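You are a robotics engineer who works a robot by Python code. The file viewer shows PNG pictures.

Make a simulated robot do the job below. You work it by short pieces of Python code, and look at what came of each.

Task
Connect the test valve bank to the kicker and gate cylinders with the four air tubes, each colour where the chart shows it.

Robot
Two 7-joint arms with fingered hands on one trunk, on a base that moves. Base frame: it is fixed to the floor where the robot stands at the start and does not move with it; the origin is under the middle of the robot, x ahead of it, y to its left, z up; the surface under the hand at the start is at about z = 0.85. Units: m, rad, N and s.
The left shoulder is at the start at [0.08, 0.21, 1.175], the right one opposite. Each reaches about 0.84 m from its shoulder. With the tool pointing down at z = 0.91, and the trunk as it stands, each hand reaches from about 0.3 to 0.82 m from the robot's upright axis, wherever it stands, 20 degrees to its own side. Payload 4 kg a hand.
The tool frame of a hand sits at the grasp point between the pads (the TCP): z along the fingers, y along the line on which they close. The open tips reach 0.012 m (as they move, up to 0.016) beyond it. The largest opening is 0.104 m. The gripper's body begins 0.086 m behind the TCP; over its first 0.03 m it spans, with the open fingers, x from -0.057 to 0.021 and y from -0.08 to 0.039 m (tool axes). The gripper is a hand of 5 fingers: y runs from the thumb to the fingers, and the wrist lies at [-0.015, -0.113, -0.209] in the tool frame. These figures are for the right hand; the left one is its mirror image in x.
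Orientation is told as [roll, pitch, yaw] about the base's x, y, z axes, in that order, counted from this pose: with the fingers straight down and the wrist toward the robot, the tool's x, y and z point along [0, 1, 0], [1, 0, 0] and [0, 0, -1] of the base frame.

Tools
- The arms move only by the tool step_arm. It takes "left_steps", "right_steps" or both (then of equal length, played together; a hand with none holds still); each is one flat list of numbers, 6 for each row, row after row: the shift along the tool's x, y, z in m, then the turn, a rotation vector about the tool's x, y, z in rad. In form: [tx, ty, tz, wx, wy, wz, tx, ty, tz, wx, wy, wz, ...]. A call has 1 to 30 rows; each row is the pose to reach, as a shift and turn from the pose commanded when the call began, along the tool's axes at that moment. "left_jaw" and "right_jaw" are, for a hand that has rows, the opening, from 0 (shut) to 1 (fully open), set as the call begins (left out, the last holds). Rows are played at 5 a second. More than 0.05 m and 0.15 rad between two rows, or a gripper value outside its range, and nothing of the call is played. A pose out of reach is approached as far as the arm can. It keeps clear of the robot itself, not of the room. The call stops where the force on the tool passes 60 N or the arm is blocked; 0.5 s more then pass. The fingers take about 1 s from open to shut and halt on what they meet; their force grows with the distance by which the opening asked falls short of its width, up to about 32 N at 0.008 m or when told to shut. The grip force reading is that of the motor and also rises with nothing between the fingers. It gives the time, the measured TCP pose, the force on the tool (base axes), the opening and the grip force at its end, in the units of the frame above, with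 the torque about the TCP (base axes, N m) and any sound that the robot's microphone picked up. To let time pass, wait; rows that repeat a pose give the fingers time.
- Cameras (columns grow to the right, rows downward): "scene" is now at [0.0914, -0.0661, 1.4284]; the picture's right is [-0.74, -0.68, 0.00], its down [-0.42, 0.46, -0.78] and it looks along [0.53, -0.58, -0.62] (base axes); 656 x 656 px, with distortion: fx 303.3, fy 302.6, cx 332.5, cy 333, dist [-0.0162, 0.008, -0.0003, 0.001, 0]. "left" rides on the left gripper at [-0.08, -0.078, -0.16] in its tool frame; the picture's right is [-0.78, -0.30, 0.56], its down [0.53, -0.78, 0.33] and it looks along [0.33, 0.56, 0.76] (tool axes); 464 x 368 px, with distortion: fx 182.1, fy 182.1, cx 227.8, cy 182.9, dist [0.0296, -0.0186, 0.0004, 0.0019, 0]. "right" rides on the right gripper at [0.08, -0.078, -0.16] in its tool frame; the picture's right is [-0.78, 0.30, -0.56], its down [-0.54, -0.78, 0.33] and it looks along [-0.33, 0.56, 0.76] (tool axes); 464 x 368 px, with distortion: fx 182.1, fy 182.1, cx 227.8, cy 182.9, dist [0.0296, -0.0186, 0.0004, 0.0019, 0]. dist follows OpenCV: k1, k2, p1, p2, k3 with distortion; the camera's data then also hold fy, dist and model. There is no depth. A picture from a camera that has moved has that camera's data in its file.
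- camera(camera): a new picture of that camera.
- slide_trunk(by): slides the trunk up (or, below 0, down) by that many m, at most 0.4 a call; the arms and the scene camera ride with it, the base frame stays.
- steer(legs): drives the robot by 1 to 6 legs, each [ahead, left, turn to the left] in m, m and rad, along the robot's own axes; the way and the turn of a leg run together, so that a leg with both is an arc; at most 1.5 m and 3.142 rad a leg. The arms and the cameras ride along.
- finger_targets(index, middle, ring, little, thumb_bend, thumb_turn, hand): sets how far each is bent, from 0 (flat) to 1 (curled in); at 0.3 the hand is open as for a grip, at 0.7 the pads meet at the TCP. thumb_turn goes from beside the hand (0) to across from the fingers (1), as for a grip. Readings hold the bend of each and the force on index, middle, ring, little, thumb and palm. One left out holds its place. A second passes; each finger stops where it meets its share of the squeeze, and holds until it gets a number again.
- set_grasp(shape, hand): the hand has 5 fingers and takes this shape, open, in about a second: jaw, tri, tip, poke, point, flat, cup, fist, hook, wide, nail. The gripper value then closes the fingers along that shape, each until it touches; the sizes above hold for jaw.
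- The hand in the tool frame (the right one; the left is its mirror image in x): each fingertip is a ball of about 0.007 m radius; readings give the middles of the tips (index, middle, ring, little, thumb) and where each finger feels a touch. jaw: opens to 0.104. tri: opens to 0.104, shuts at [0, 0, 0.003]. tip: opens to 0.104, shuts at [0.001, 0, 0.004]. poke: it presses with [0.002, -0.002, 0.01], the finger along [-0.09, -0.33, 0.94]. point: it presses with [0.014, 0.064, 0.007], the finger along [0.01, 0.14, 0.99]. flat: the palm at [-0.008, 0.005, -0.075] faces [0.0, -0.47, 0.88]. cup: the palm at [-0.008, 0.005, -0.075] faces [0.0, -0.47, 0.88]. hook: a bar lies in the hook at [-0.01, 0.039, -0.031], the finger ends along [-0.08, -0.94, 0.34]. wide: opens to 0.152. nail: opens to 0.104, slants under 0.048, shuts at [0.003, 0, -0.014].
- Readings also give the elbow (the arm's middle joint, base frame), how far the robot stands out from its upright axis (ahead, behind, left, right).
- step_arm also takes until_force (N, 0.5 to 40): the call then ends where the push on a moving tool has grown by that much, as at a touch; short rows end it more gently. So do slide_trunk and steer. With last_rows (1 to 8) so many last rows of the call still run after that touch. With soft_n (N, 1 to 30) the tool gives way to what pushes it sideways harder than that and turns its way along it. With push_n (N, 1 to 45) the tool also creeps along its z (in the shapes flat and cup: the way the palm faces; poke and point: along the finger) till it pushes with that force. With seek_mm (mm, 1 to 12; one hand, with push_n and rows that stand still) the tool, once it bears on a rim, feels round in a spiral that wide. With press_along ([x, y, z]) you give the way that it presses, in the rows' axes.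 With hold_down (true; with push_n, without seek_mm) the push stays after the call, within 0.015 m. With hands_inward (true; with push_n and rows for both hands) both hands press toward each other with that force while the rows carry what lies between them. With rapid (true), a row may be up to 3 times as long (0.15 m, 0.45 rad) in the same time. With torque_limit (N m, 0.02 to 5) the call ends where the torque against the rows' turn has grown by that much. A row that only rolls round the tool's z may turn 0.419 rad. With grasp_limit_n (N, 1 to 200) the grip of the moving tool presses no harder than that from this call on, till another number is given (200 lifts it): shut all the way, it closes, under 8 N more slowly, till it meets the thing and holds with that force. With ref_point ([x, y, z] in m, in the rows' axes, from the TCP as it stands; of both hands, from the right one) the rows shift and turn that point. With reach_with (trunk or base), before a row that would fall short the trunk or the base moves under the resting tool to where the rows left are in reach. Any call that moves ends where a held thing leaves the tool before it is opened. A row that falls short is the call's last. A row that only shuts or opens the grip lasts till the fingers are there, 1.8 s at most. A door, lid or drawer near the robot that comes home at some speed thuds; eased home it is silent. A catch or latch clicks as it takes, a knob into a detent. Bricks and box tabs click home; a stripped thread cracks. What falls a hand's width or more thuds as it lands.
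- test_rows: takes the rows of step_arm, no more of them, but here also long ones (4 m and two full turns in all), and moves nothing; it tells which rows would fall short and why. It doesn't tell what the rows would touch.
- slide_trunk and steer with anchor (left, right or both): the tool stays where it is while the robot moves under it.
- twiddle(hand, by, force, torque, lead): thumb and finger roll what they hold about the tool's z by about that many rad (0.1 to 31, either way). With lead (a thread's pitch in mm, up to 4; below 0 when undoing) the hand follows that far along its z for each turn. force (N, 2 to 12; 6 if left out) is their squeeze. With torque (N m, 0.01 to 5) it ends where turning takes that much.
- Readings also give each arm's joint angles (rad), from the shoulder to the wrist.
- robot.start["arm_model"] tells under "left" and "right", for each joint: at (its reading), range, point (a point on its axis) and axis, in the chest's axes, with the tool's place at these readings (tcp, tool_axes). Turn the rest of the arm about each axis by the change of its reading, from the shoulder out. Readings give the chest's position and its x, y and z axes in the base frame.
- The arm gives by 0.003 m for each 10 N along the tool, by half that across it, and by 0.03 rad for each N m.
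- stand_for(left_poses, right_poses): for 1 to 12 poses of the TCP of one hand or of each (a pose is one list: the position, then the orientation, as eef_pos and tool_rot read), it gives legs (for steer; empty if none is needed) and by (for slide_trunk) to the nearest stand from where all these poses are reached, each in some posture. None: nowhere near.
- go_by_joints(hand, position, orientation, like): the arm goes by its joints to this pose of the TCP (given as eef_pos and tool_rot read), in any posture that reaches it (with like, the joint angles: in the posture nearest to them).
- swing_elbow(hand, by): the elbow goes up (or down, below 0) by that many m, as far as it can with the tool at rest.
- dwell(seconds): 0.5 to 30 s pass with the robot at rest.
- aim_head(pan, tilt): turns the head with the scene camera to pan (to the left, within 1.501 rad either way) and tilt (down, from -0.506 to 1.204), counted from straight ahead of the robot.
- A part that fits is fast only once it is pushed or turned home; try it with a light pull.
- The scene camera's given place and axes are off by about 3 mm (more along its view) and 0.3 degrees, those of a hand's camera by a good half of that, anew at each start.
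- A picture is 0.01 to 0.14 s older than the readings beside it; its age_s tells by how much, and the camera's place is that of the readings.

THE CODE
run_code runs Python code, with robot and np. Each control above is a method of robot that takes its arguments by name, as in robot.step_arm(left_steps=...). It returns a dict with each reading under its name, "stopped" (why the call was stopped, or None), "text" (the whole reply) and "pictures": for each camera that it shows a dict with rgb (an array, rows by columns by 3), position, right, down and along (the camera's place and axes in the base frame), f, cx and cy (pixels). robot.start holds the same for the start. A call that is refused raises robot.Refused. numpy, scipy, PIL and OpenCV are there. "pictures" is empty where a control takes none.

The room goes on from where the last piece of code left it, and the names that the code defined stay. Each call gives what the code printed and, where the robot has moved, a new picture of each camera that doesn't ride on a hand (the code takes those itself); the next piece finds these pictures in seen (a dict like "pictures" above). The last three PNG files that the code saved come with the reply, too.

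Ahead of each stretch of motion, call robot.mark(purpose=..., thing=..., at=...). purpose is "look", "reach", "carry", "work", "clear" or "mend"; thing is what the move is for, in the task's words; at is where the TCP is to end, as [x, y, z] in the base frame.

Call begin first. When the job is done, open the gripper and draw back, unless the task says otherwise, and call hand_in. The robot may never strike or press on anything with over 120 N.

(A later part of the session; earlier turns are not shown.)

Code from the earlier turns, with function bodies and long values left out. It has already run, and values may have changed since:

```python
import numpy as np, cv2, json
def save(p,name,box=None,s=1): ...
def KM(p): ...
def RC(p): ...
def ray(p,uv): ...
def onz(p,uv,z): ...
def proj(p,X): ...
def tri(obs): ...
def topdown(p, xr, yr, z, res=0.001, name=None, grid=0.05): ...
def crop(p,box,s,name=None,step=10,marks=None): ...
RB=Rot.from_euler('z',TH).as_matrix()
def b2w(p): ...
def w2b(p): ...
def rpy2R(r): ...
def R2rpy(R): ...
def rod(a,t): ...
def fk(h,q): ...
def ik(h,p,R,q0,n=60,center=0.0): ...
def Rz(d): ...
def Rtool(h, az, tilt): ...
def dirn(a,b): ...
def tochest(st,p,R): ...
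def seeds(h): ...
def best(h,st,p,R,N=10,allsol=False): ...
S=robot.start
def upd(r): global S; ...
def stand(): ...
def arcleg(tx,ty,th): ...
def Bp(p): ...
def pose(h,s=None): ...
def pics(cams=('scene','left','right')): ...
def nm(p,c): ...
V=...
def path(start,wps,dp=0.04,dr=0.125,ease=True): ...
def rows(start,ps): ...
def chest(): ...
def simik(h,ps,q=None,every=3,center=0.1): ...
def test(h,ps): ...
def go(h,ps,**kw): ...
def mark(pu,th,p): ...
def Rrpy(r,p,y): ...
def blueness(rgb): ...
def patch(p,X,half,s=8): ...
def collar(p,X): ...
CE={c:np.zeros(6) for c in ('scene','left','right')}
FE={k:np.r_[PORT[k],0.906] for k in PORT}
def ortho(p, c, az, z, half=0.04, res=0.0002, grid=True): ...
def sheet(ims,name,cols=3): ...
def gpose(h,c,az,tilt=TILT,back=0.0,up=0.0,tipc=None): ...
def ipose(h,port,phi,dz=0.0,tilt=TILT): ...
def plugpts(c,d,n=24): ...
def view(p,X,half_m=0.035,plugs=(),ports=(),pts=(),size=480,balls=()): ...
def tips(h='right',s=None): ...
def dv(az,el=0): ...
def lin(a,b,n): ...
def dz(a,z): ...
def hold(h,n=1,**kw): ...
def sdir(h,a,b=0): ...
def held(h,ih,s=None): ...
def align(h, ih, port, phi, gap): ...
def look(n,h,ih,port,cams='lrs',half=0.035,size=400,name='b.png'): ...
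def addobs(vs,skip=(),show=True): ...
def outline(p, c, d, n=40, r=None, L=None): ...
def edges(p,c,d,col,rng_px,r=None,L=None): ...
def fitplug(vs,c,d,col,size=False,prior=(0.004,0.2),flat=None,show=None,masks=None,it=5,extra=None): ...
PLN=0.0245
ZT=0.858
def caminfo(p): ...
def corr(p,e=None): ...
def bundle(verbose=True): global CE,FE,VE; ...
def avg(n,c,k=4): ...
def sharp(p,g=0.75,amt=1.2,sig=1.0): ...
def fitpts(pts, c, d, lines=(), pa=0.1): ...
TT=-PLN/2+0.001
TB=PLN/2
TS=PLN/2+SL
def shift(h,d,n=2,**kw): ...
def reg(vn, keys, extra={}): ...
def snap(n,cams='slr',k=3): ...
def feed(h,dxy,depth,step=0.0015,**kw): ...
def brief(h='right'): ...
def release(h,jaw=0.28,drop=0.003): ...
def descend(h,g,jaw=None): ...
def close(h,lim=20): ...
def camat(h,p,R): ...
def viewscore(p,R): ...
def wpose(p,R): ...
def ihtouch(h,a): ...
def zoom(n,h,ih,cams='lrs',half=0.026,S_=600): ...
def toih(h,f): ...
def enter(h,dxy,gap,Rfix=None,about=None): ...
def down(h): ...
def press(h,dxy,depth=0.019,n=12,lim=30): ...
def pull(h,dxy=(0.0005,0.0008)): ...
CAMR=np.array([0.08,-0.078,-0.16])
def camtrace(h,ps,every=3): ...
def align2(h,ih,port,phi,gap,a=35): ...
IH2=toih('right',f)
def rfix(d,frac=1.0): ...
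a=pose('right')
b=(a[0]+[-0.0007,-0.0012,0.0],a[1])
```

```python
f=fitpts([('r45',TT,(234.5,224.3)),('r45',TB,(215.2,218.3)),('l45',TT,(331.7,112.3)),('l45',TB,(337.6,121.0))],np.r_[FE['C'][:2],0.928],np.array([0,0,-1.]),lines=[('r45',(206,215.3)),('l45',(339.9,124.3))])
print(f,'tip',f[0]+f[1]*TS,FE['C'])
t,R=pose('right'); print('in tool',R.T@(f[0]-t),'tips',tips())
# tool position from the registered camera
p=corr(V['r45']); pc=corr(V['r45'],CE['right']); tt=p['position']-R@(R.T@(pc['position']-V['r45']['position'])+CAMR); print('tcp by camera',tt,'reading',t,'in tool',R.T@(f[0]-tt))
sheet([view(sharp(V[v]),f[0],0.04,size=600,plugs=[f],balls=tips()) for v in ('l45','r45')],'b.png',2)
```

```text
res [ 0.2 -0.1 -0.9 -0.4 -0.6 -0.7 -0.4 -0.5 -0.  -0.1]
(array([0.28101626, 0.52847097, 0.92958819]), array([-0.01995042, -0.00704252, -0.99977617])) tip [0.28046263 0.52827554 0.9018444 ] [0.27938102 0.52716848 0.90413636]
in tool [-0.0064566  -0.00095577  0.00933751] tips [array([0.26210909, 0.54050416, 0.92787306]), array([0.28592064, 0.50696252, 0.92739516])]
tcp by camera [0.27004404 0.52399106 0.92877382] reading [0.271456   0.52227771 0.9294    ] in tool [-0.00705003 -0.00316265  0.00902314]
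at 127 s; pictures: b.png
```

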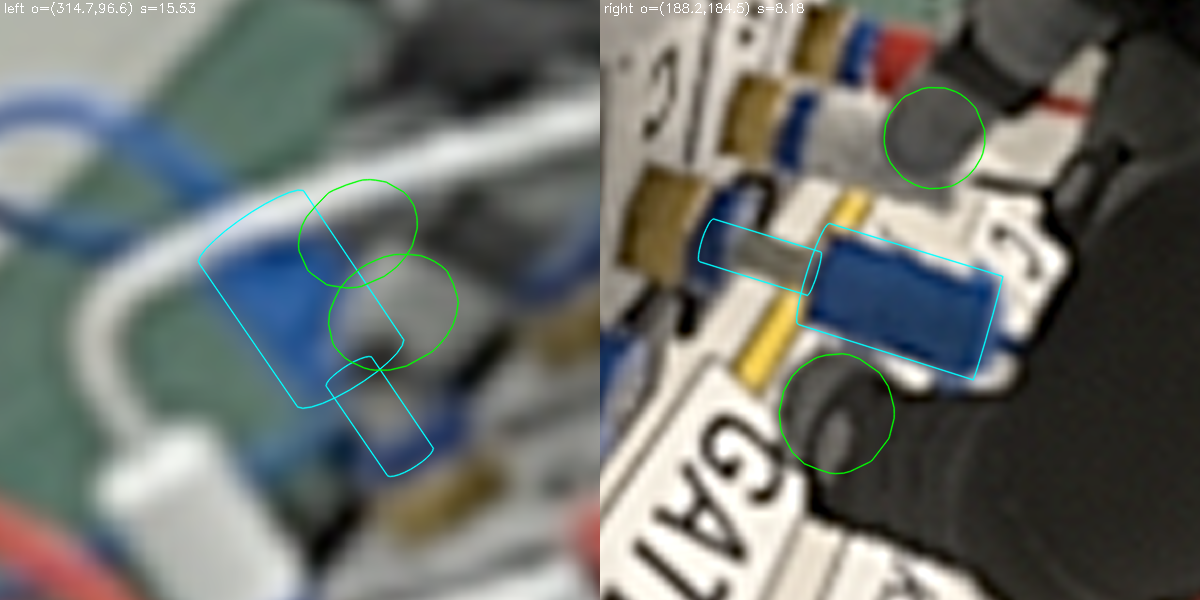

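```python
d=R@np.array([-0.0074,-0.0015,0.0059]); d[2]=0.002; print(d)
mark('mend','blue air tube',t+d)
shift('right',d,3)
snap(46,'lr',1); V['l46']['ve']=V['l45']['ve']
close('right',18)
snap(47,'lr',2); V['l47']['ve']=V['l45']['ve']; reg('r47',['D','KO','GO'])
sheet([view(sharp(V[v]),f[0],0.04,size=450) for v in ('l46','r46','l47','r47')],'b.png',2)
```

```text
[0.00807493 0.0042895  0.002     ]
right t 127.9 pos [0.2818 0.527  0.9321] z [ 0.652  0.518 -0.554] F [-0.3 -0.5  0. ] w 0.0244 g 0.0 ff [0.0, 0.1, 0.0, 0.1, 0.0, 0.0] q [0.257, 0.951, -1.461, 1.356, 1.564, -0.511, -1.874] elb [0.1  0.06 1.06] HEARD None
right t 129.6 pos [0.2818 0.5272 0.9323] z [ 0.651  0.519 -0.554] F [-0.3  1.   0.7] w 0.0033 g 16.5 ff [15.0, 0.0, 0.0, 0.1, 13.4, 0.1] q [0.258, 0.949, -1.459, 1.356, 1.566, -0.511, -1.878] elb [0.1  0.06 1.06] HEARD None
[[0.0021, 0.0048, 0.0023], None, None, None, [0.001, -0.0061, 0.0015]] [0.0007, 0.0086, 0.0043] [-0.0003, -0.0096, 0.0031]
r47 ['D', 'KO', 'GO'] [ 0.2 -0.  -0.1  0.3 -0.  -0.2] [ 0.3 -1.7  0.3  1.   0.9  7.3]
at 130 s; pictures: scene, b.png
```

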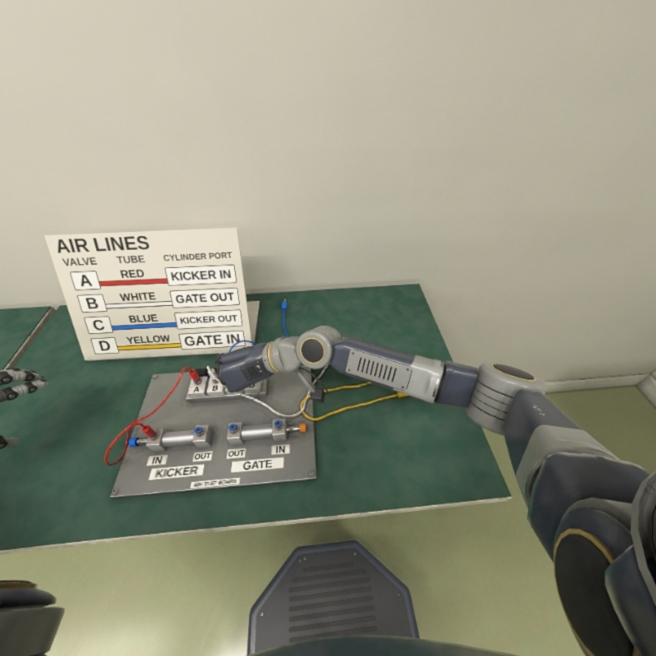

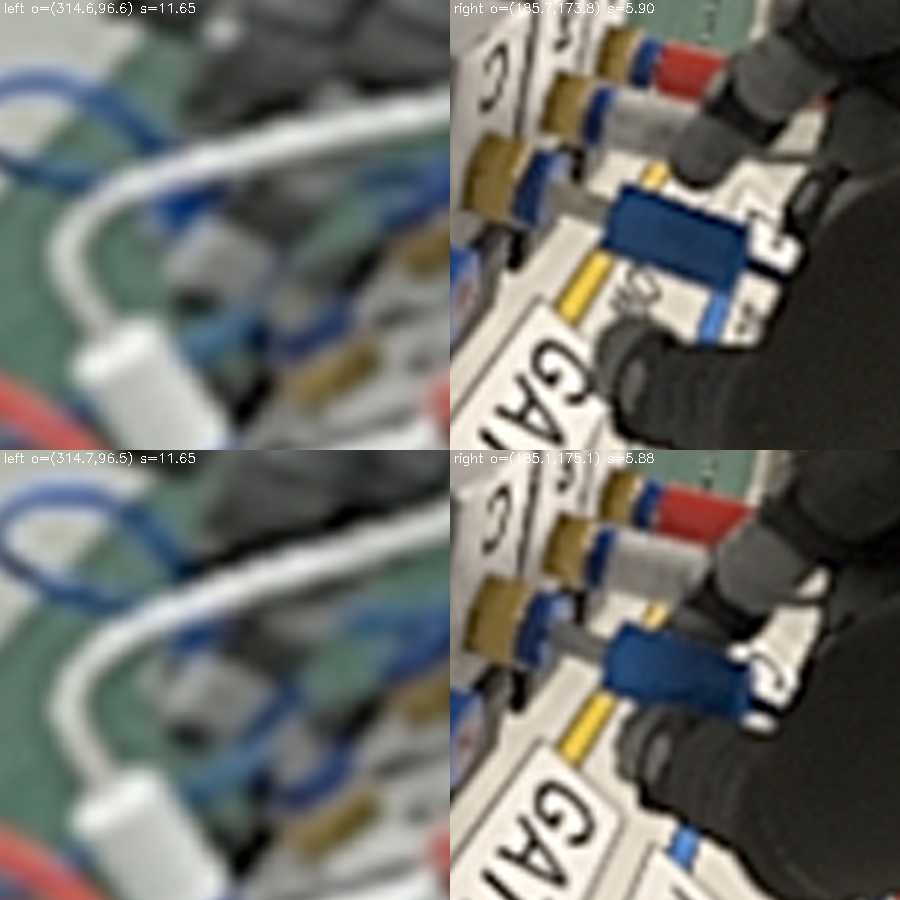

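```python
a=pose('right'); b=(a[0]-0.0036*dv(38),a[1])
go('right',[a,a,b,b],right_jaw=0.2)
snap(48,'lr',1); V['l48']['ve']=V['l45']['ve']
close('right',18)
snap(49,'lr',2); V['l49']['ve']=V['l45']['ve']; reg('r49',['D','KO','GO'])
sheet([view(sharp(V[v]),f[0],0.04,size=450) for v in ('l48','r48','l49','r49')],'b.png',2)
```

```text
right t 131.2 pos [0.2791 0.5268 0.9315] z [ 0.652  0.518 -0.554] F [ 0.7 -0.2  0.7] w 0.0213 g 0.1 ff [0.0, 0.0, 0.0, 0.1, 0.0, 0.0] q [0.272, 0.948, -1.47, 1.375, 1.55, -0.51, -1.861] elb [0.09 0.06 1.06] HEARD None
right t 132.8 pos [0.2794 0.527  0.9314] z [ 0.652  0.518 -0.554] F [-0.4  0.3  0.1] w 0.0072 g 17.8 ff [18.1, 0.0, 0.0, 0.0, 17.4, 0.0] q [0.272, 0.948, -1.468, 1.375, 1.552, -0.51, -1.862] elb [0.09 0.06 1.06] HEARD None
[[0.0021, 0.0062, 0.0032], None, None, None, [0.0009, -0.0078, 0.0025]] [0.0015, 0.01, 0.0031] [0.0, -0.0117, 0.0029]
r49 ['D', 'KO', 'GO'] [ 0.2 -0.  -0.2  0.5 -0.  -0.3] [ 0.8 -1.2  0.7  1.9  0.8  8.3]
at 133 s; pictures: scene, b.png
```

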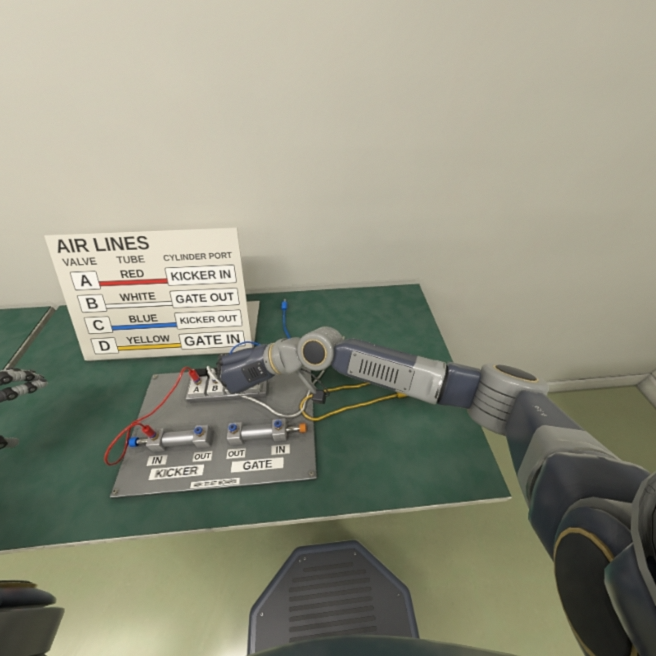

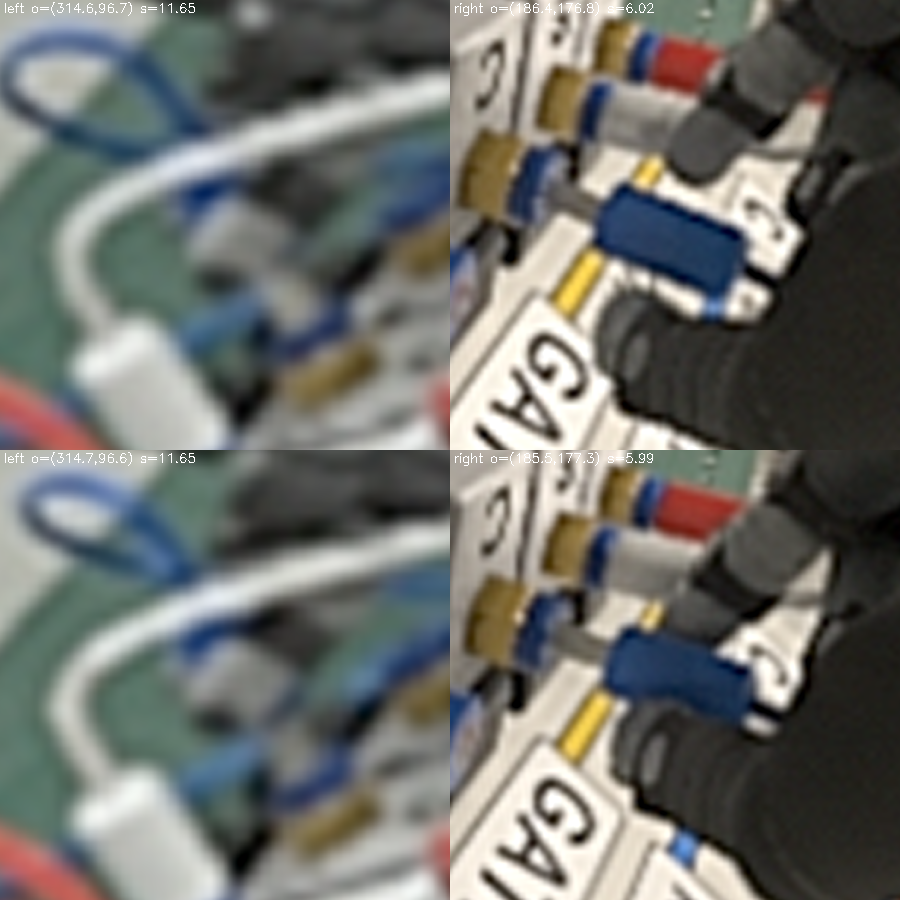

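```python
mark('work','blue air tube into valve C',pose('right')[0]-[0,0,0.011])
def press(h,dxy,depth=0.019,n=12,lim=30,grip=30):
    a=pose(h); r=go(h,lin(a,(a[0]+[dxy[0],dxy[1],-depth],a[1]),n),until_force=lim,grasp_limit_n=grip); print('sunk',round(a[0][2]-pose(h)[0][2],4),S.get(h+'_touch')); return r
r=press('right',(-0.0004,-0.0005),depth=0.014,n=9,grip=24)
snap(50,'lr',1); V['l50']['ve']=V['l45']['ve']
sheet([view(sharp(V[v]),f[0],0.04,size=450) for v in ('l50','r50')],'b.png',2)
```

```text
right t 135.0 pos [0.2789 0.527  0.921 ] z [ 0.654  0.523 -0.546] F [-1.4  3.  11.1] w 0.0054 g 24.2 ff [26.2, 0.0, 0.1, 0.1, 22.9, 0.1] q [0.267, 0.913, -1.457, 1.351, 1.571, -0.504, -1.923] elb [0.09 0.06 1.05] HEARD None
sunk 0.0104 [[0.0006, 0.0069, 0.0044], None, None, None, [-0.0017, -0.0064, 0.0023]]
at 135 s; pictures: scene, b.png
```

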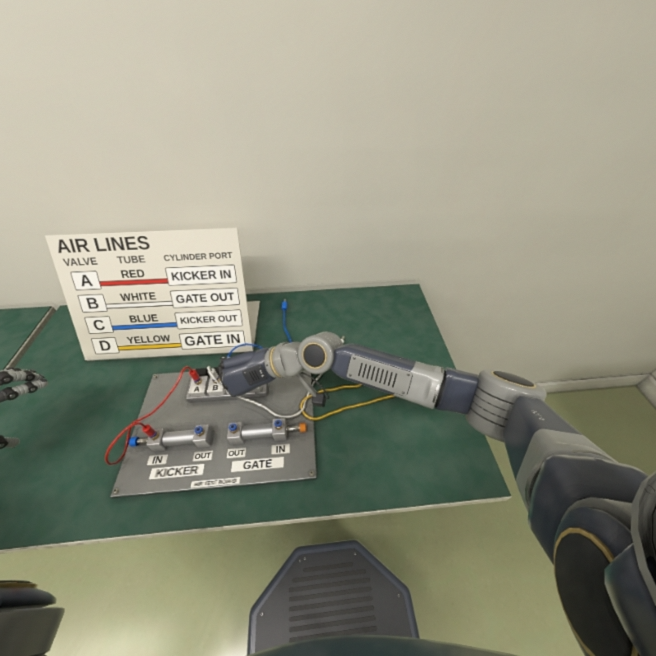

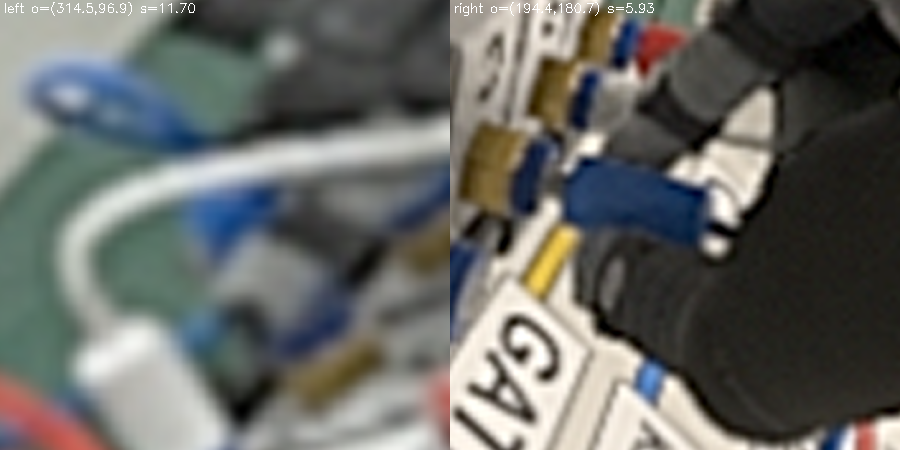

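```python
r=press('right',(-0.0007,0.0013),depth=0.009,n=6,grip=28)
snap(51,'lr',1); V['l51']['ve']=V['l45']['ve']
sheet([view(sharp(V[v]),f[0],0.04,size=450) for v in ('l51','r51')],'b.png',2)
```

```text
right t 136.4 pos [0.2789 0.5274 0.9164] z [ 0.656  0.524 -0.543] F [-0.7 -1.4 15.4] w 0.004 g 28.0 ff [26.7, 0.1, 0.1, 0.1, 26.9, 0.1] q [0.264, 0.895, -1.454, 1.337, 1.576, -0.496, -1.948] elb [0.08 0.06 1.05] HEARD snap
sunk 0.0046 [[0.0009, 0.0067, 0.0039], None, None, None, [-0.0029, -0.0056, 0.0017]]
at 136 s; pictures: scene, b.png
```

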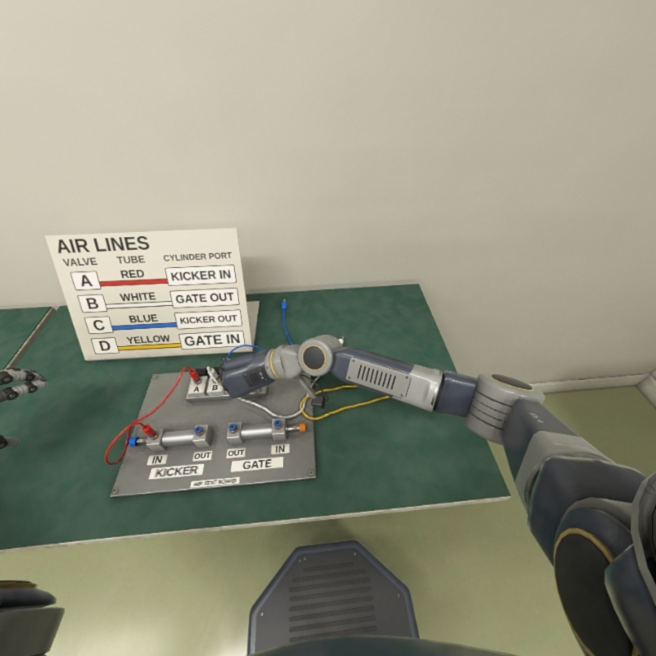

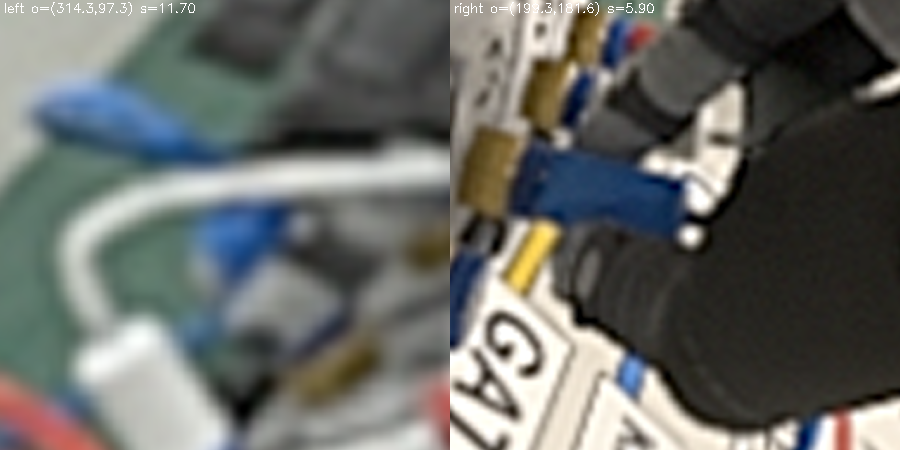

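```python
pull('right',(0.0003,-0.0002))
snap(52,'sr',2); reg('s52',['GI','GO','KO'])
c=onz(corr(V['s52']),(284,303),ZT); print(c)
sheet([view(sharp(V['r52']),f[0],0.04,size=400),ortho(sharp(V['s52']),c,10,ZT,half=0.05,res=0.00025)],'b.png',2)
```

```text
right t 137.7 pos [0.2803 0.5264 0.9193] z [ 0.648  0.517 -0.559] F [-2.  -0.9 -1.2] w 0.004 g 28.2 ff [26.0, 0.1, 0.0, 0.0, 25.7, 0.0] q [0.262, 0.927, -1.466, 1.349, 1.564, -0.508, -1.899] elb [0.09 0.06 1.05] HEARD None
[[0.0021, 0.0076, 0.0038], None, None, None, [-0.0003, -0.0052, 0.0014]]
s52 ['GI', 'GO', 'KO'] [ 0.   0.  -0.  -0.1  0.   0.1] [ 0.   0.   0.   0.1 -0.1  0.1]
[0.55251761 0.4221797  0.858     ]
at 138 s; pictures: scene, b.png
```

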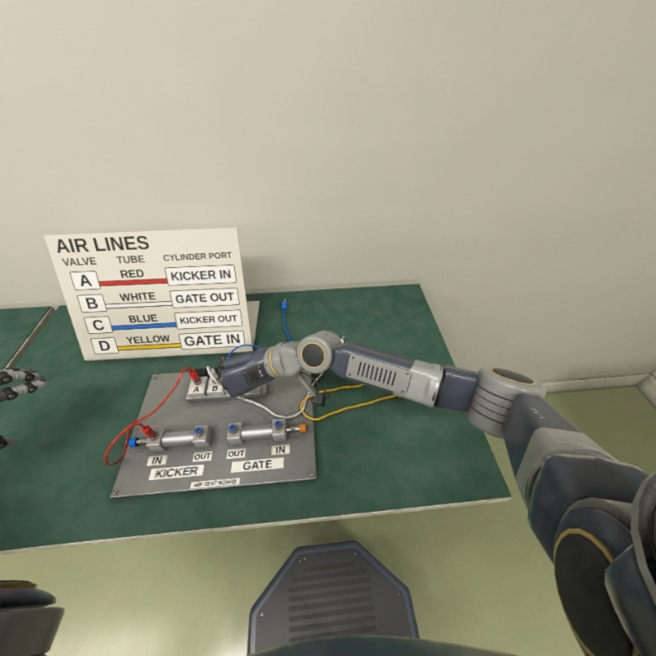

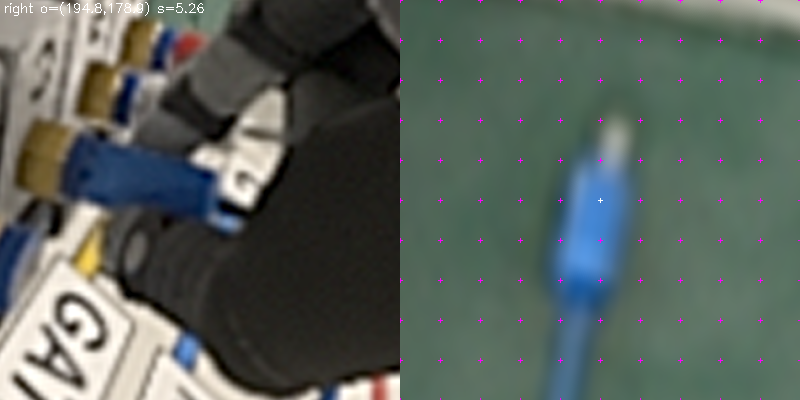

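```python
shift('right',(0,0,0.003),2); print(S.get('right_touch'))
snap(53,'r',1); sheet([view(sharp(V['r53']),f[0],0.04,size=400)],'b.png',1)
print('chart top',tri([(corr(V['s0']),(352,221.5)),(corr(V['r9']),(315,73.5)),(corr(V['s4']),(235.5,229)),(corr(V['r36']),(364,85))]))
print('chart bottom',tri([(corr(V['r9']),(150.5,145)),(corr(V['s4']),(252.5,351.7)),(corr(V['r37']),(137,335))]))
cb2=np.array([0.5452,0.4235,ZT]); azb2=-1.5
st=stand()
for dX,dZ in [(0,0),(0,-0.05),(0,-0.08),(0.03,0),(0.04,0),(0.05,0)]:
    s2=(st[0]+dX,st[1],st[2],st[3]+dZ)
    for tl in (48,):
        pc,Rc=tochest(s2,*gpose('right',cb2,azb2,tilt=tl))
        q,e,pts,mg=ik('right',pc,Rc,np.array([0.3,1.0,-1.5,0.8,0.8,-0.5,-1.0]),center=0.2); print(dX,dZ,tl,round(e,4),round(mg,2),q.round(2),(pts[3]+[s2[0],s2[1],s2[3]]).round(2))
```

```text
right t 138.6 pos [0.2783 0.5277 0.9274] z [ 0.651  0.524 -0.549] F [-0.6 -0.1  0.4] w 0.0039 g 27.8 ff [26.3, 0.0, 0.0, 0.0, 26.3, 0.1] q [0.267, 0.932, -1.461, 1.363, 1.564, -0.508, -1.89] elb [0.09 0.06 1.05] HEARD None
[[0.002, 0.0072, 0.0034], None, None, None, [0.0, -0.0064, 0.0022]]
chart top (array([0.5379704 , 0.49836865, 1.11351841]), [array([-0.05, -0.25]), array([-0.45, -0.49]), array([ 0.65, -0.86]), array([-1.66,  0.13])])
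chart bottom (array([0.38638075, 0.50204317, 0.85355541]), [array([-0.47,  0.53]), array([-0.27, -0.3 ]), array([-0.41, -0.17])])
0 0 48 0.004 0.02 [-0.29  1.17 -0.54  0.05  1.52 -0.44 -2.27] [0.12 0.21 1.1 ]
0 -0.05 48 0.0 0.28 [-0.18  1.16 -0.85  0.32  1.42 -0.49 -1.84] [0.13 0.17 1.05]
0 -0.08 48 0.0 0.39 [-0.13  1.19 -0.94  0.42  1.36 -0.52 -1.67] [0.13 0.16 1.03]
0.03 0 48 0.0 0.41 [-0.13  1.04 -0.95  0.44  1.41 -0.4  -1.78] [0.14 0.16 1.07]
0.04 0 48 0.0 0.5 [-0.08  1.02 -1.05  0.54  1.35 -0.38 -1.65] [0.15 0.14 1.07]
0.05 0 48 0.0 0.59 [-0.03  1.   -1.12  0.62  1.28 -0.37 -1.52] [0.16 0.13 1.07]
at 139 s; pictures: scene, b.png
```

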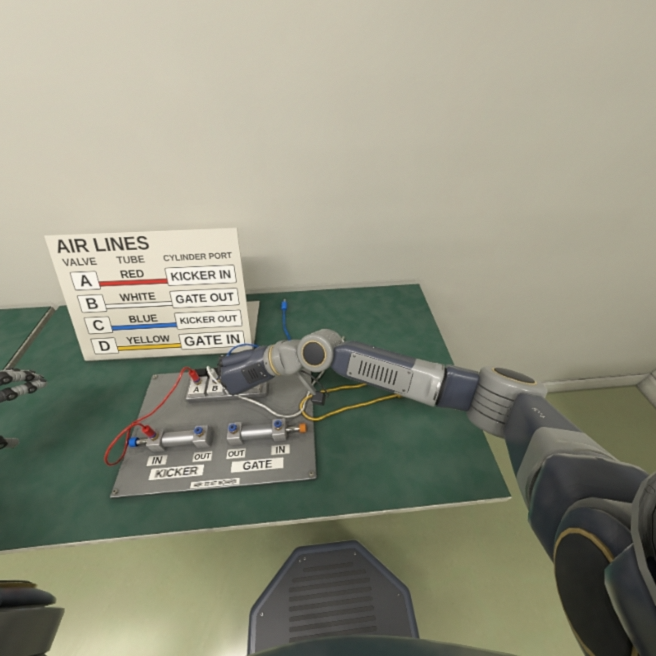

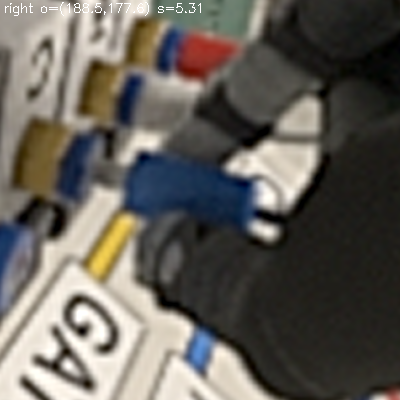

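```python
for v in ('r51','r52','r53'): reg(v,['D','KO','GO'])
cs=np.r_[FE['C'][:2],0.906+PLN/2]; cB=np.r_[FE['B'][:2],0.906+PLN/2]; dn=np.array([0,0,-1.])
sheet([view(sharp(V[v],g=0.5),cs-[0,0,0.005],0.028,size=400,plugs=[(cs,dn)]) for v in ('r51','r52','r53')]+[view(sharp(V[v],g=0.5),cs-[0,0,0.005],0.028,size=400) for v in ('r51','r52','r53')],'a.png',3)
sheet([view(sharp(V['r41'],g=0.6),cB+[0,0.015,-0.003],0.04,size=600,plugs=[(cB,dn),(np.r_[FE['A'][:2],0.906+PLN/2],dn)])],'b.png',1)
```

```text
r51 ['D', 'KO', 'GO'] [ 0.2 -0.  -0.2  0.6 -0.  -0.3] [ 1.2 -0.9  0.6  3.2  0.8  8.6]
r52 ['D', 'KO', 'GO'] [ 0.1 -0.  -0.2  0.2 -0.  -0.1] [-0.3 -1.4  0.7  0.8  1.9  7.2]
r53 ['D', 'KO', 'GO'] [ 0.2 -0.  -0.1  0.5 -0.1 -0.2] [-0.2 -1.3  1.   2.   1.2  8.4]
at 139 s; pictures: a.png, b.png
```

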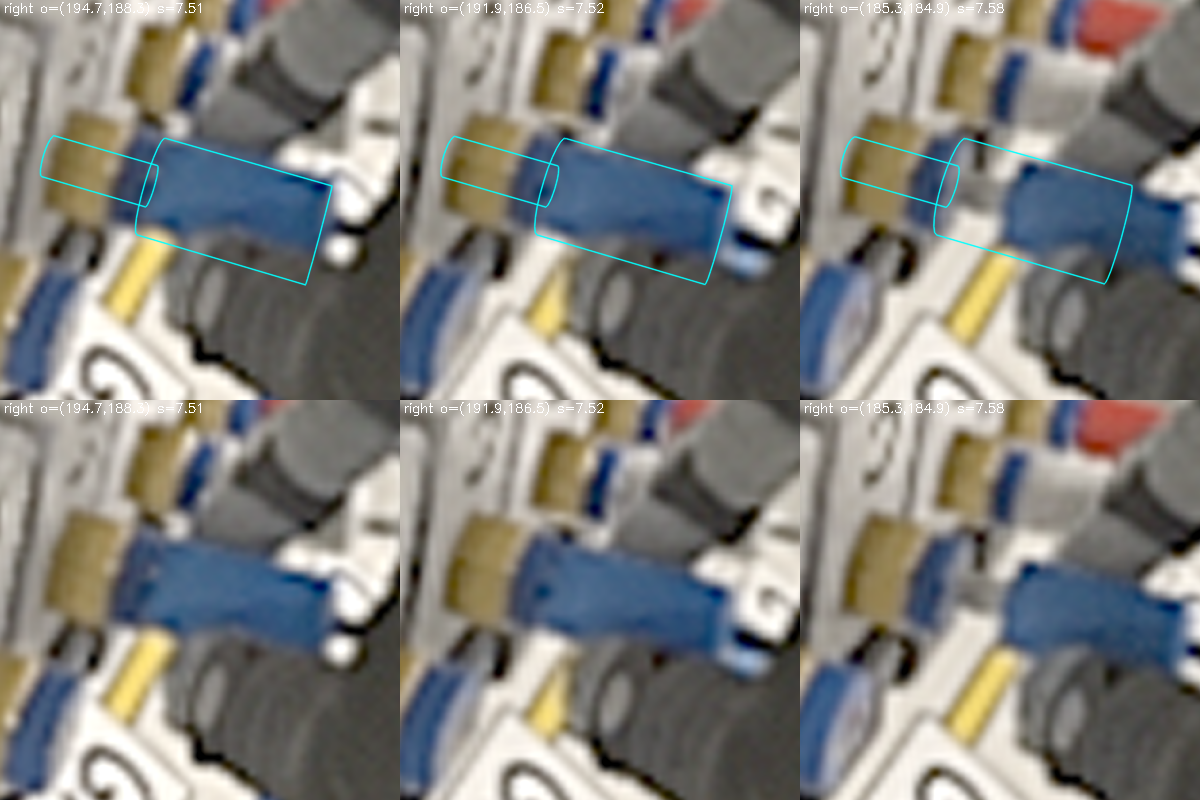

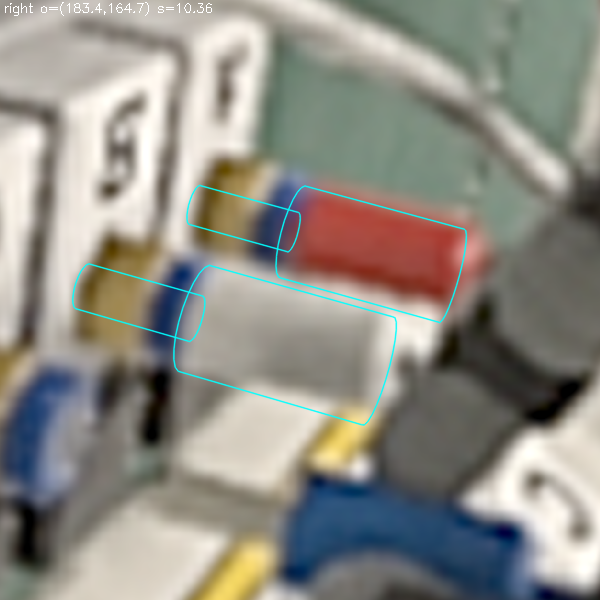

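```python
mark('mend','blue air tube into valve C',pose('right')[0]-[0,0,0.010])
r=press('right',(-0.0002,0.0),depth=0.019,n=12,grip=28)
upd(robot.dwell(seconds=0.5)); brief()
snap(54,'r',2); reg('r54',['D','KO','GO'])
sheet([view(sharp(V['r54'],g=0.5),cs-[0,0,0.005],0.028,size=400,plugs=pl_) for pl_ in ([(cs,dn)],[])],'a.png',2)
```

```text
right t 141.4 pos [0.2784 0.5267 0.9194] z [ 0.655  0.53  -0.538] F [-2.2  2.1 19.4] w 0.0034 g 27.9 ff [27.0, 0.1, 0.0, 0.0, 25.7, 0.0] q [0.265, 0.887, -1.442, 1.335, 1.595, -0.503, -1.974] elb [0.08 0.06 1.04] HEARD None
sunk 0.008 [[-0.0003, 0.0081, 0.0034], None, None, None, [-0.0051, -0.0035, 0.0009]]
right t 141.9 pos [0.2784 0.5266 0.9191] z [ 0.655  0.53  -0.538] F [-3.   0.8 17.8] w 0.0034 g 27.9 ff [27.1, 0.1, 0.1, 0.0, 25.8, 0.1] q [0.265, 0.887, -1.442, 1.335, 1.595, -0.503, -1.974] elb [0.08 0.06 1.04] HEARD None
r54 ['D', 'KO', 'GO'] [ 0.2 -0.  -0.1  0.4 -0.1 -0.2] [ 0.4 -0.8  1.4  2.6  0.5 11.5]
at 142 s; pictures: scene, a.png
```

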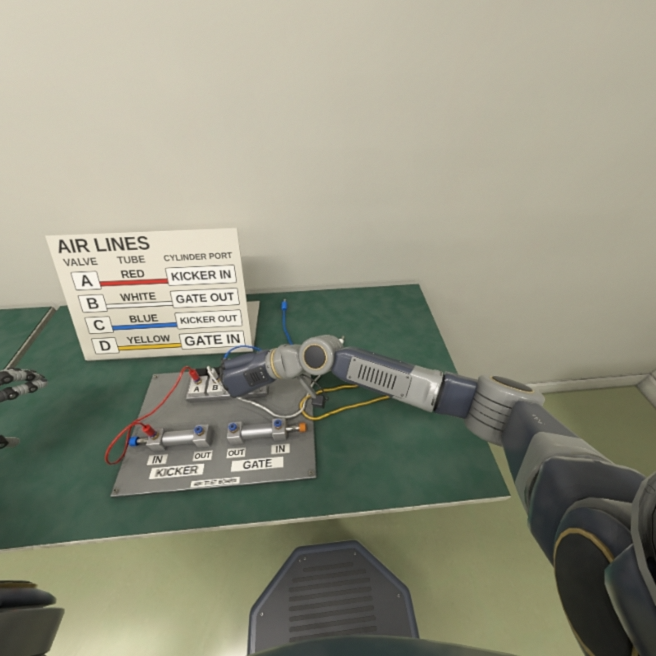

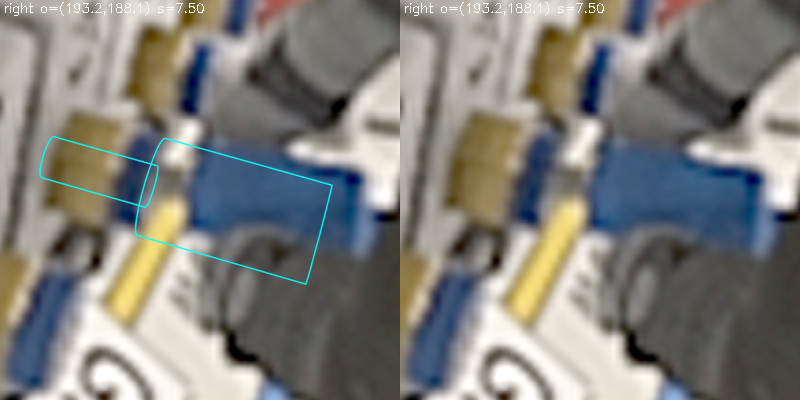

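```python
snap(54,'l',3); reg('l54',['KO','GO','GI'])
crop(sharp(V['l54'],g=0.6),(318,100,358,135),18,'a.png',step=5); crop(sharp(V['r54'],g=0.5),(195,195,255,240),14,'b.png',step=5)
for c in 'lr': print(c,'hole',proj(corr(V[c+'54']),np.r_[FE['C'][:2],0.906])[0].round(1),proj(corr(V[c+'54']),np.r_[FE['C'][:2],0.935])[0].round(1))
print((np.array(S['right_wrist_torque'])@RB).round(2))
```

```text
l54 ['KO', 'GO', 'GI'] [ 0.  -0.  -0.1  0.   0.1 -0. ] [-0.6 -0.1  0.4 -0.7  0.5 -0.3]
l hole [340.6 124.5] [333.5 113.5]
r hole [213.4 213. ] [239.9 220.5]
[0.17 0.11 0.  ]
at 142 s; pictures: a.png, b.png
```

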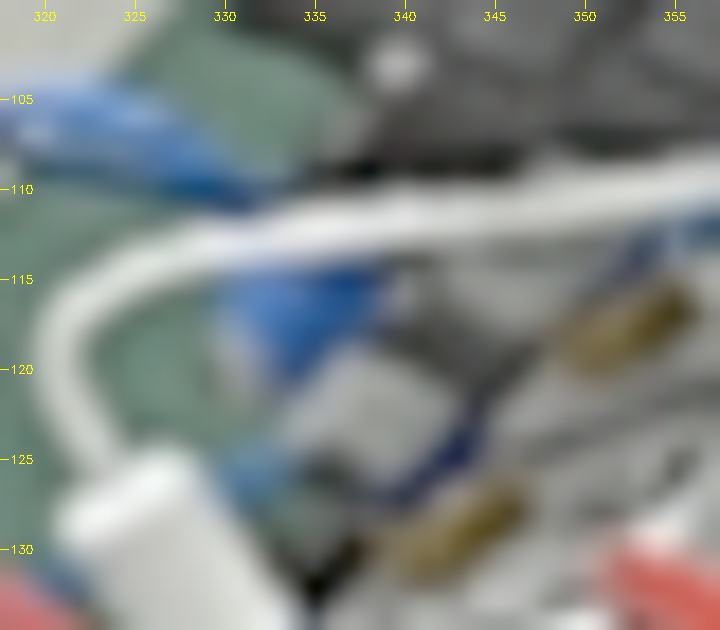

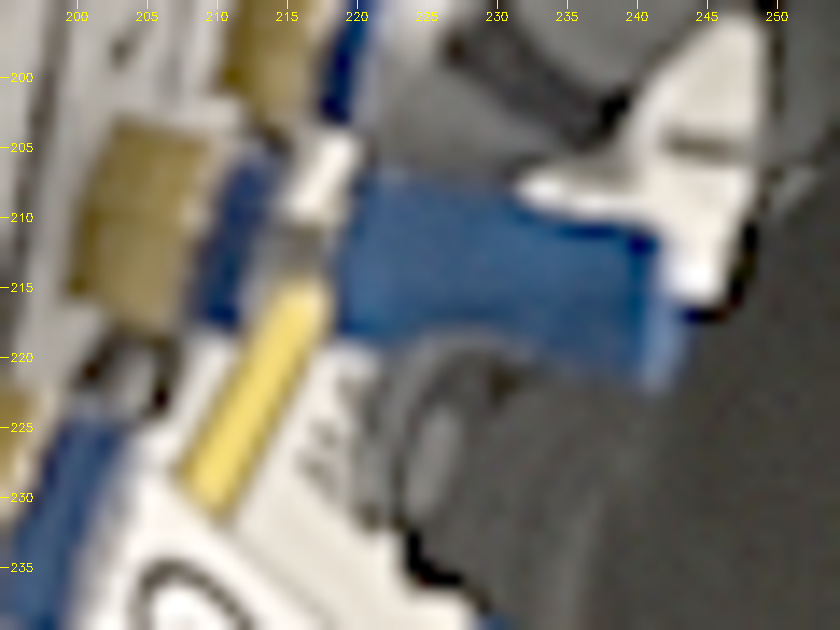

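```python
a=pose('right'); dtilt=np.r_[-np.sin(np.radians(5.5))*dv(135)[:2],-np.cos(np.radians(5.5))]
Rf=rfix(dtilt); piv=np.r_[FE['C'][:2],0.891]
b=(piv+Rf@(a[0]-piv)+[0,0,-0.002],Rf@a[1]); print(b[0]-a[0])
go('right',lin(a,b,6)+[b],until_force=12); print(S.get('right_touch'))
snap(55,'r',2); reg('r55',['D','KO','GO'])
sheet([view(sharp(V['r55'],g=0.5),cs-[0,0,0.005],0.028,size=400,plugs=pl_) for pl_ in ([(cs,dn)],[])],'a.png',2)
```

```text
[ 0.00190228 -0.00190228 -0.00210622]
right t 143.6 pos [0.2795 0.5258 0.9161] z [ 0.615  0.566 -0.549] F [-3.5  1.3 18.3] w 0.0033 g 28.0 ff [27.5, 0.0, 0.0, 0.0, 25.6, 0.1] q [0.265, 0.829, -1.367, 1.292, 1.721, -0.557, -2.096] elb [0.07 0.06 1.03] HEARD None
[[0.0001, 0.0091, 0.0034], None, None, None, [-0.0063, -0.0018, 0.0002]]
r55 ['D', 'KO', 'GO'] [ 0.2 -0.  -0.1  0.2 -0.1 -0.1] [ 0.8 -1.3  2.2  1.2 -0.1  9.8]
at 144 s; pictures: scene, a.png
```

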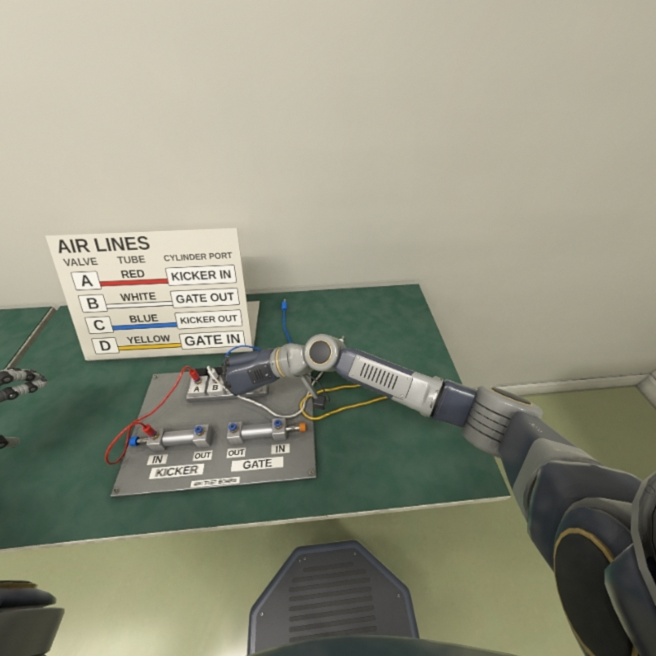

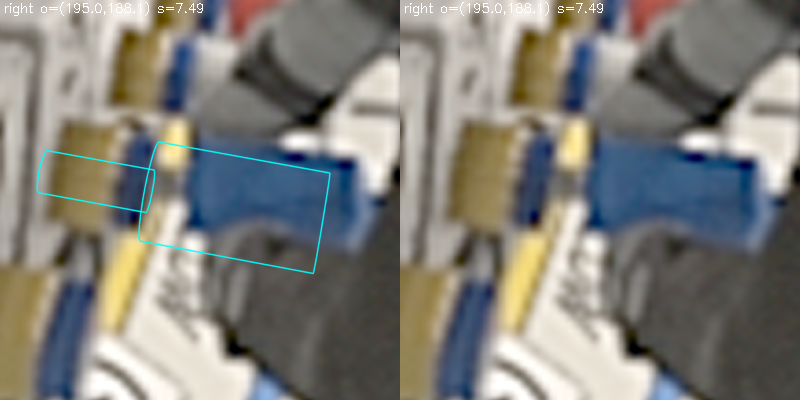

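```python
a=pose('right')
go('right',lin(a,dz(a,0.013),4))
a=pose('right'); b=dz(a,0.0045)
go('right',[a,b,b,b],right_jaw=0.2)
snap(56,'lr',2); reg('r56',['D','KO','GO']); reg('l56',['KO','GO','GI'])
crop(sharp(V['l56'],g=0.6),(318,100,358,135),18,'a.png',step=5); crop(sharp(V['r56'],g=0.5),(190,190,250,240),14,'b.png',step=5)
for c in 'lr': print(c,'hole',proj(corr(V[c+'56']),np.r_[FE['C'][:2],0.906])[0].round(1),proj(corr(V[c+'56']),np.r_[FE['C'][:2],0.935])[0].round(1))
print(tips())
```

```text
right t 144.7 pos [0.2808 0.5263 0.9196] z [ 0.612  0.558 -0.561] F [-0.4  1.6  1.6] w 0.0033 g 28.0 ff [27.0, 0.0, 0.1, 0.0, 26.2, 0.0] q [0.272, 0.857, -1.391, 1.309, 1.705, -0.55, -2.046] elb [0.07 0.06 1.03] HEARD None
right t 146.3 pos [0.2802 0.5259 0.9225] z [ 0.612  0.556 -0.562] F [ 0.1 -0.1 -0.2] w 0.0221 g 0.1 ff [0.1, 0.1, 0.1, 0.1, 0.0, 0.0] q [0.276, 0.867, -1.396, 1.319, 1.693, -0.553, -2.023] elb [0.08 0.06 1.04] HEARD None
r56 ['D', 'KO', 'GO'] [ 0.2 -0.  -0.   0.4 -0.1 -0.2] [ 0.3 -1.3  0.6  1.6 -0.1 10.6]
l56 ['KO', 'GO', 'GI'] [-0.   0.  -0.1  0.1  0.1 -0.1] [-1.1  0.5  0.6 -0.7  0.6 -0.3]
l hole [341.  124.2] [334.  113.1]
r hole [209.8 210.6] [236.5 215.7]
[array([0.27137634, 0.54228417, 0.92212265]), array([0.29332067, 0.51245181, 0.9184435 ])]
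at 146 s; pictures: scene, a.png, b.png
```

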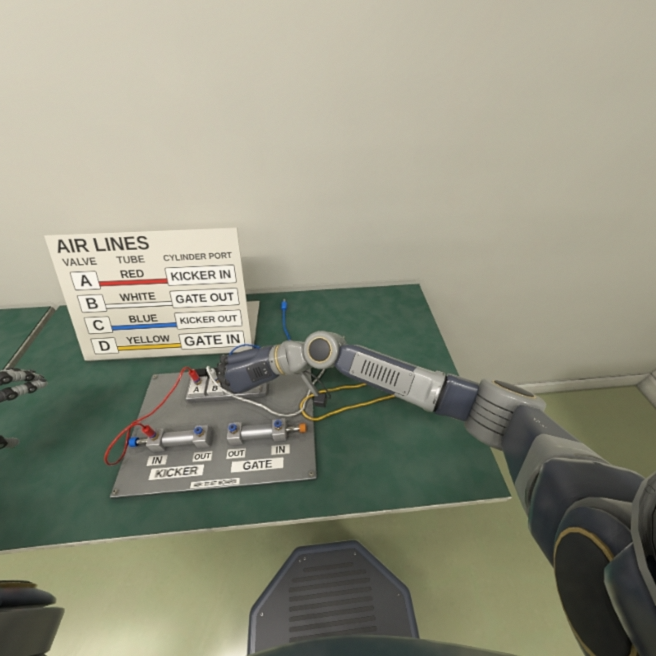

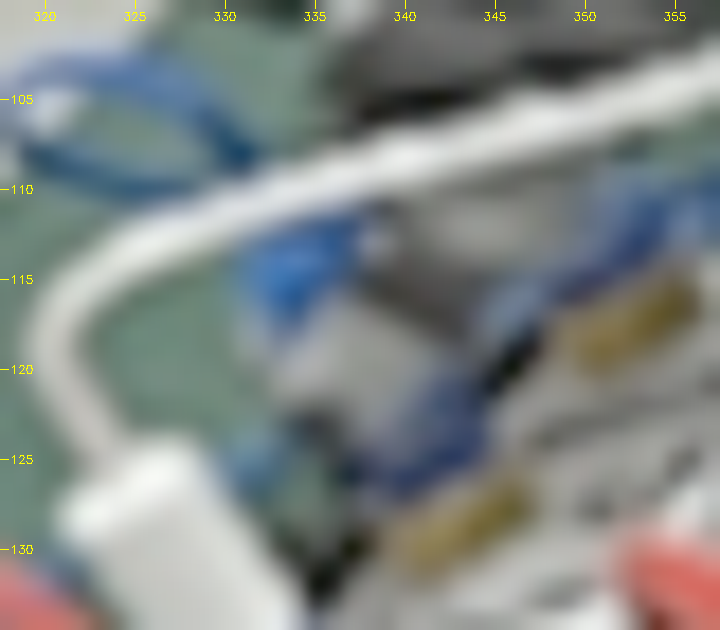

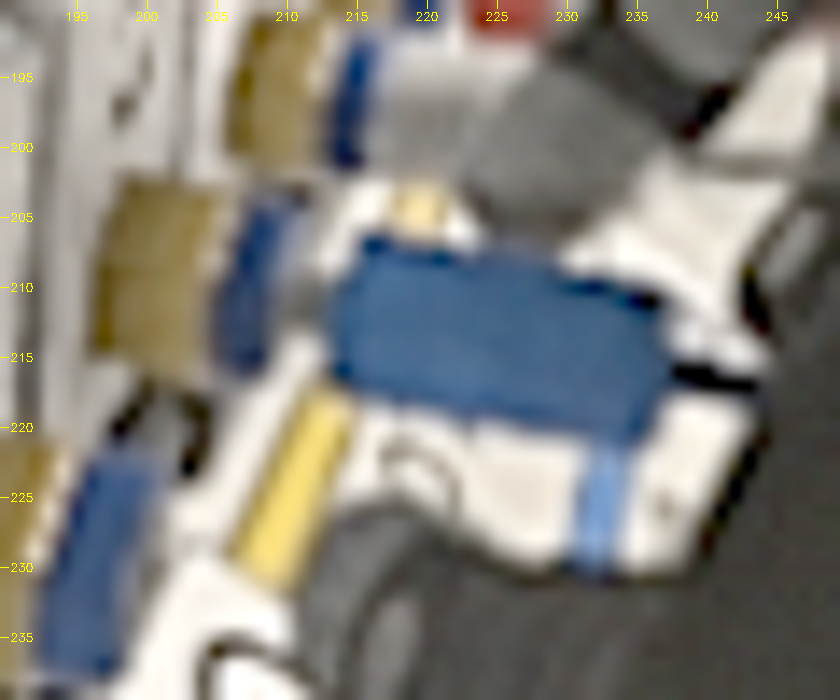

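```python
shift('right',0.001*dv(128)+[0,0,0.003],1)
close('right',32)
t_=S['right_touch']; print('chord',np.linalg.norm(np.array(t_[0])-np.array(t_[4])))
```

```text
right t 146.8 pos [0.2801 0.5264 0.9252] z [ 0.612  0.556 -0.562] F [-0.6  0.3 -0.2] w 0.022 g 0.1 ff [0.0, 0.0, 0.0, 0.0, 0.0, 0.1] q [0.272, 0.873, -1.395, 1.323, 1.689, -0.552, -2.012] elb [0.08 0.06 1.04] HEARD None
right t 148.6 pos [0.2815 0.5268 0.9237] z [ 0.613  0.555 -0.562] F [ 2.8  1.8 -0.1] w 0.0051 g 32.3 ff [27.1, 0.0, 0.0, 0.0, 28.3, 0.0] q [0.274, 0.873, -1.396, 1.323, 1.688, -0.55, -2.012] elb [0.08 0.06 1.04] HEARD None
[[0.0019, 0.009, 0.0015], None, None, None, [0.0006, -0.0036, 0.0005]] [0.0015, 0.0109, 0.0046] [0.0005, -0.0076, 0.0022]
chord 0.012706297651164952
at 149 s; pictures: scene
```

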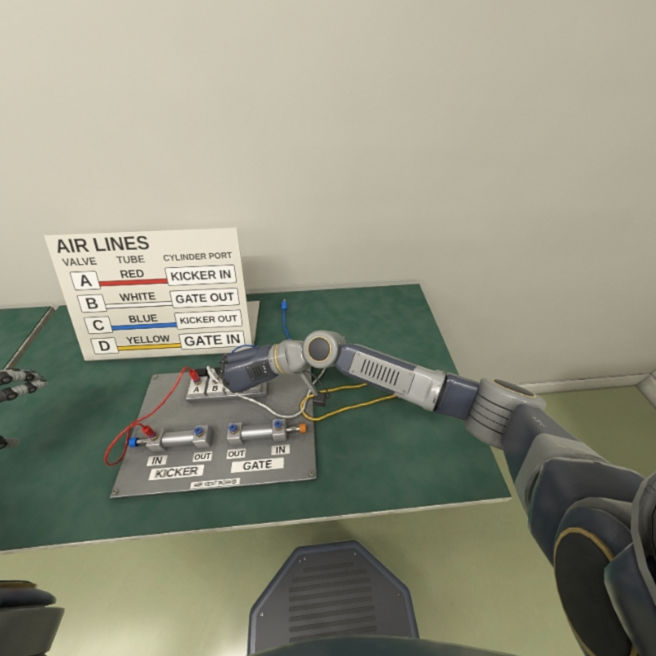

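```python
mark('work','blue air tube into valve C',pose('right')[0]-[0,0,0.006])
r=press('right',(0.0,0.0),depth=0.019,n=12,grip=32)
snap(57,'r',2); reg('r57',['D','KO','GO'])
sheet([view(sharp(V['r57'],g=0.5),cs-[0,0,0.005],0.028,size=400,plugs=pl_) for pl_ in ([(cs,dn)],[])],'a.png',2)
```

```text
right t 151.5 pos [0.2834 0.5275 0.9145] z [ 0.617  0.562 -0.551] F [ 4.5  2.2 15.9] w 0.0059 g 31.5 ff [25.5, 0.0, 0.0, 0.1, 25.4, 0.0] q [0.265, 0.84, -1.377, 1.286, 1.733, -0.545, -2.094] elb [0.07 0.06 1.03] HEARD None
sunk 0.0092 [[0.0011, 0.0111, 0.0006], None, None, None, [-0.0044, 0.0003, -0.0031]]
r57 ['D', 'KO', 'GO'] [ 0.2 -0.  -0.2  0.5  0.  -0.2] [ 1.2 -2.1  1.4  2.2  0.8  9.4]
at 152 s; pictures: scene, a.png
```

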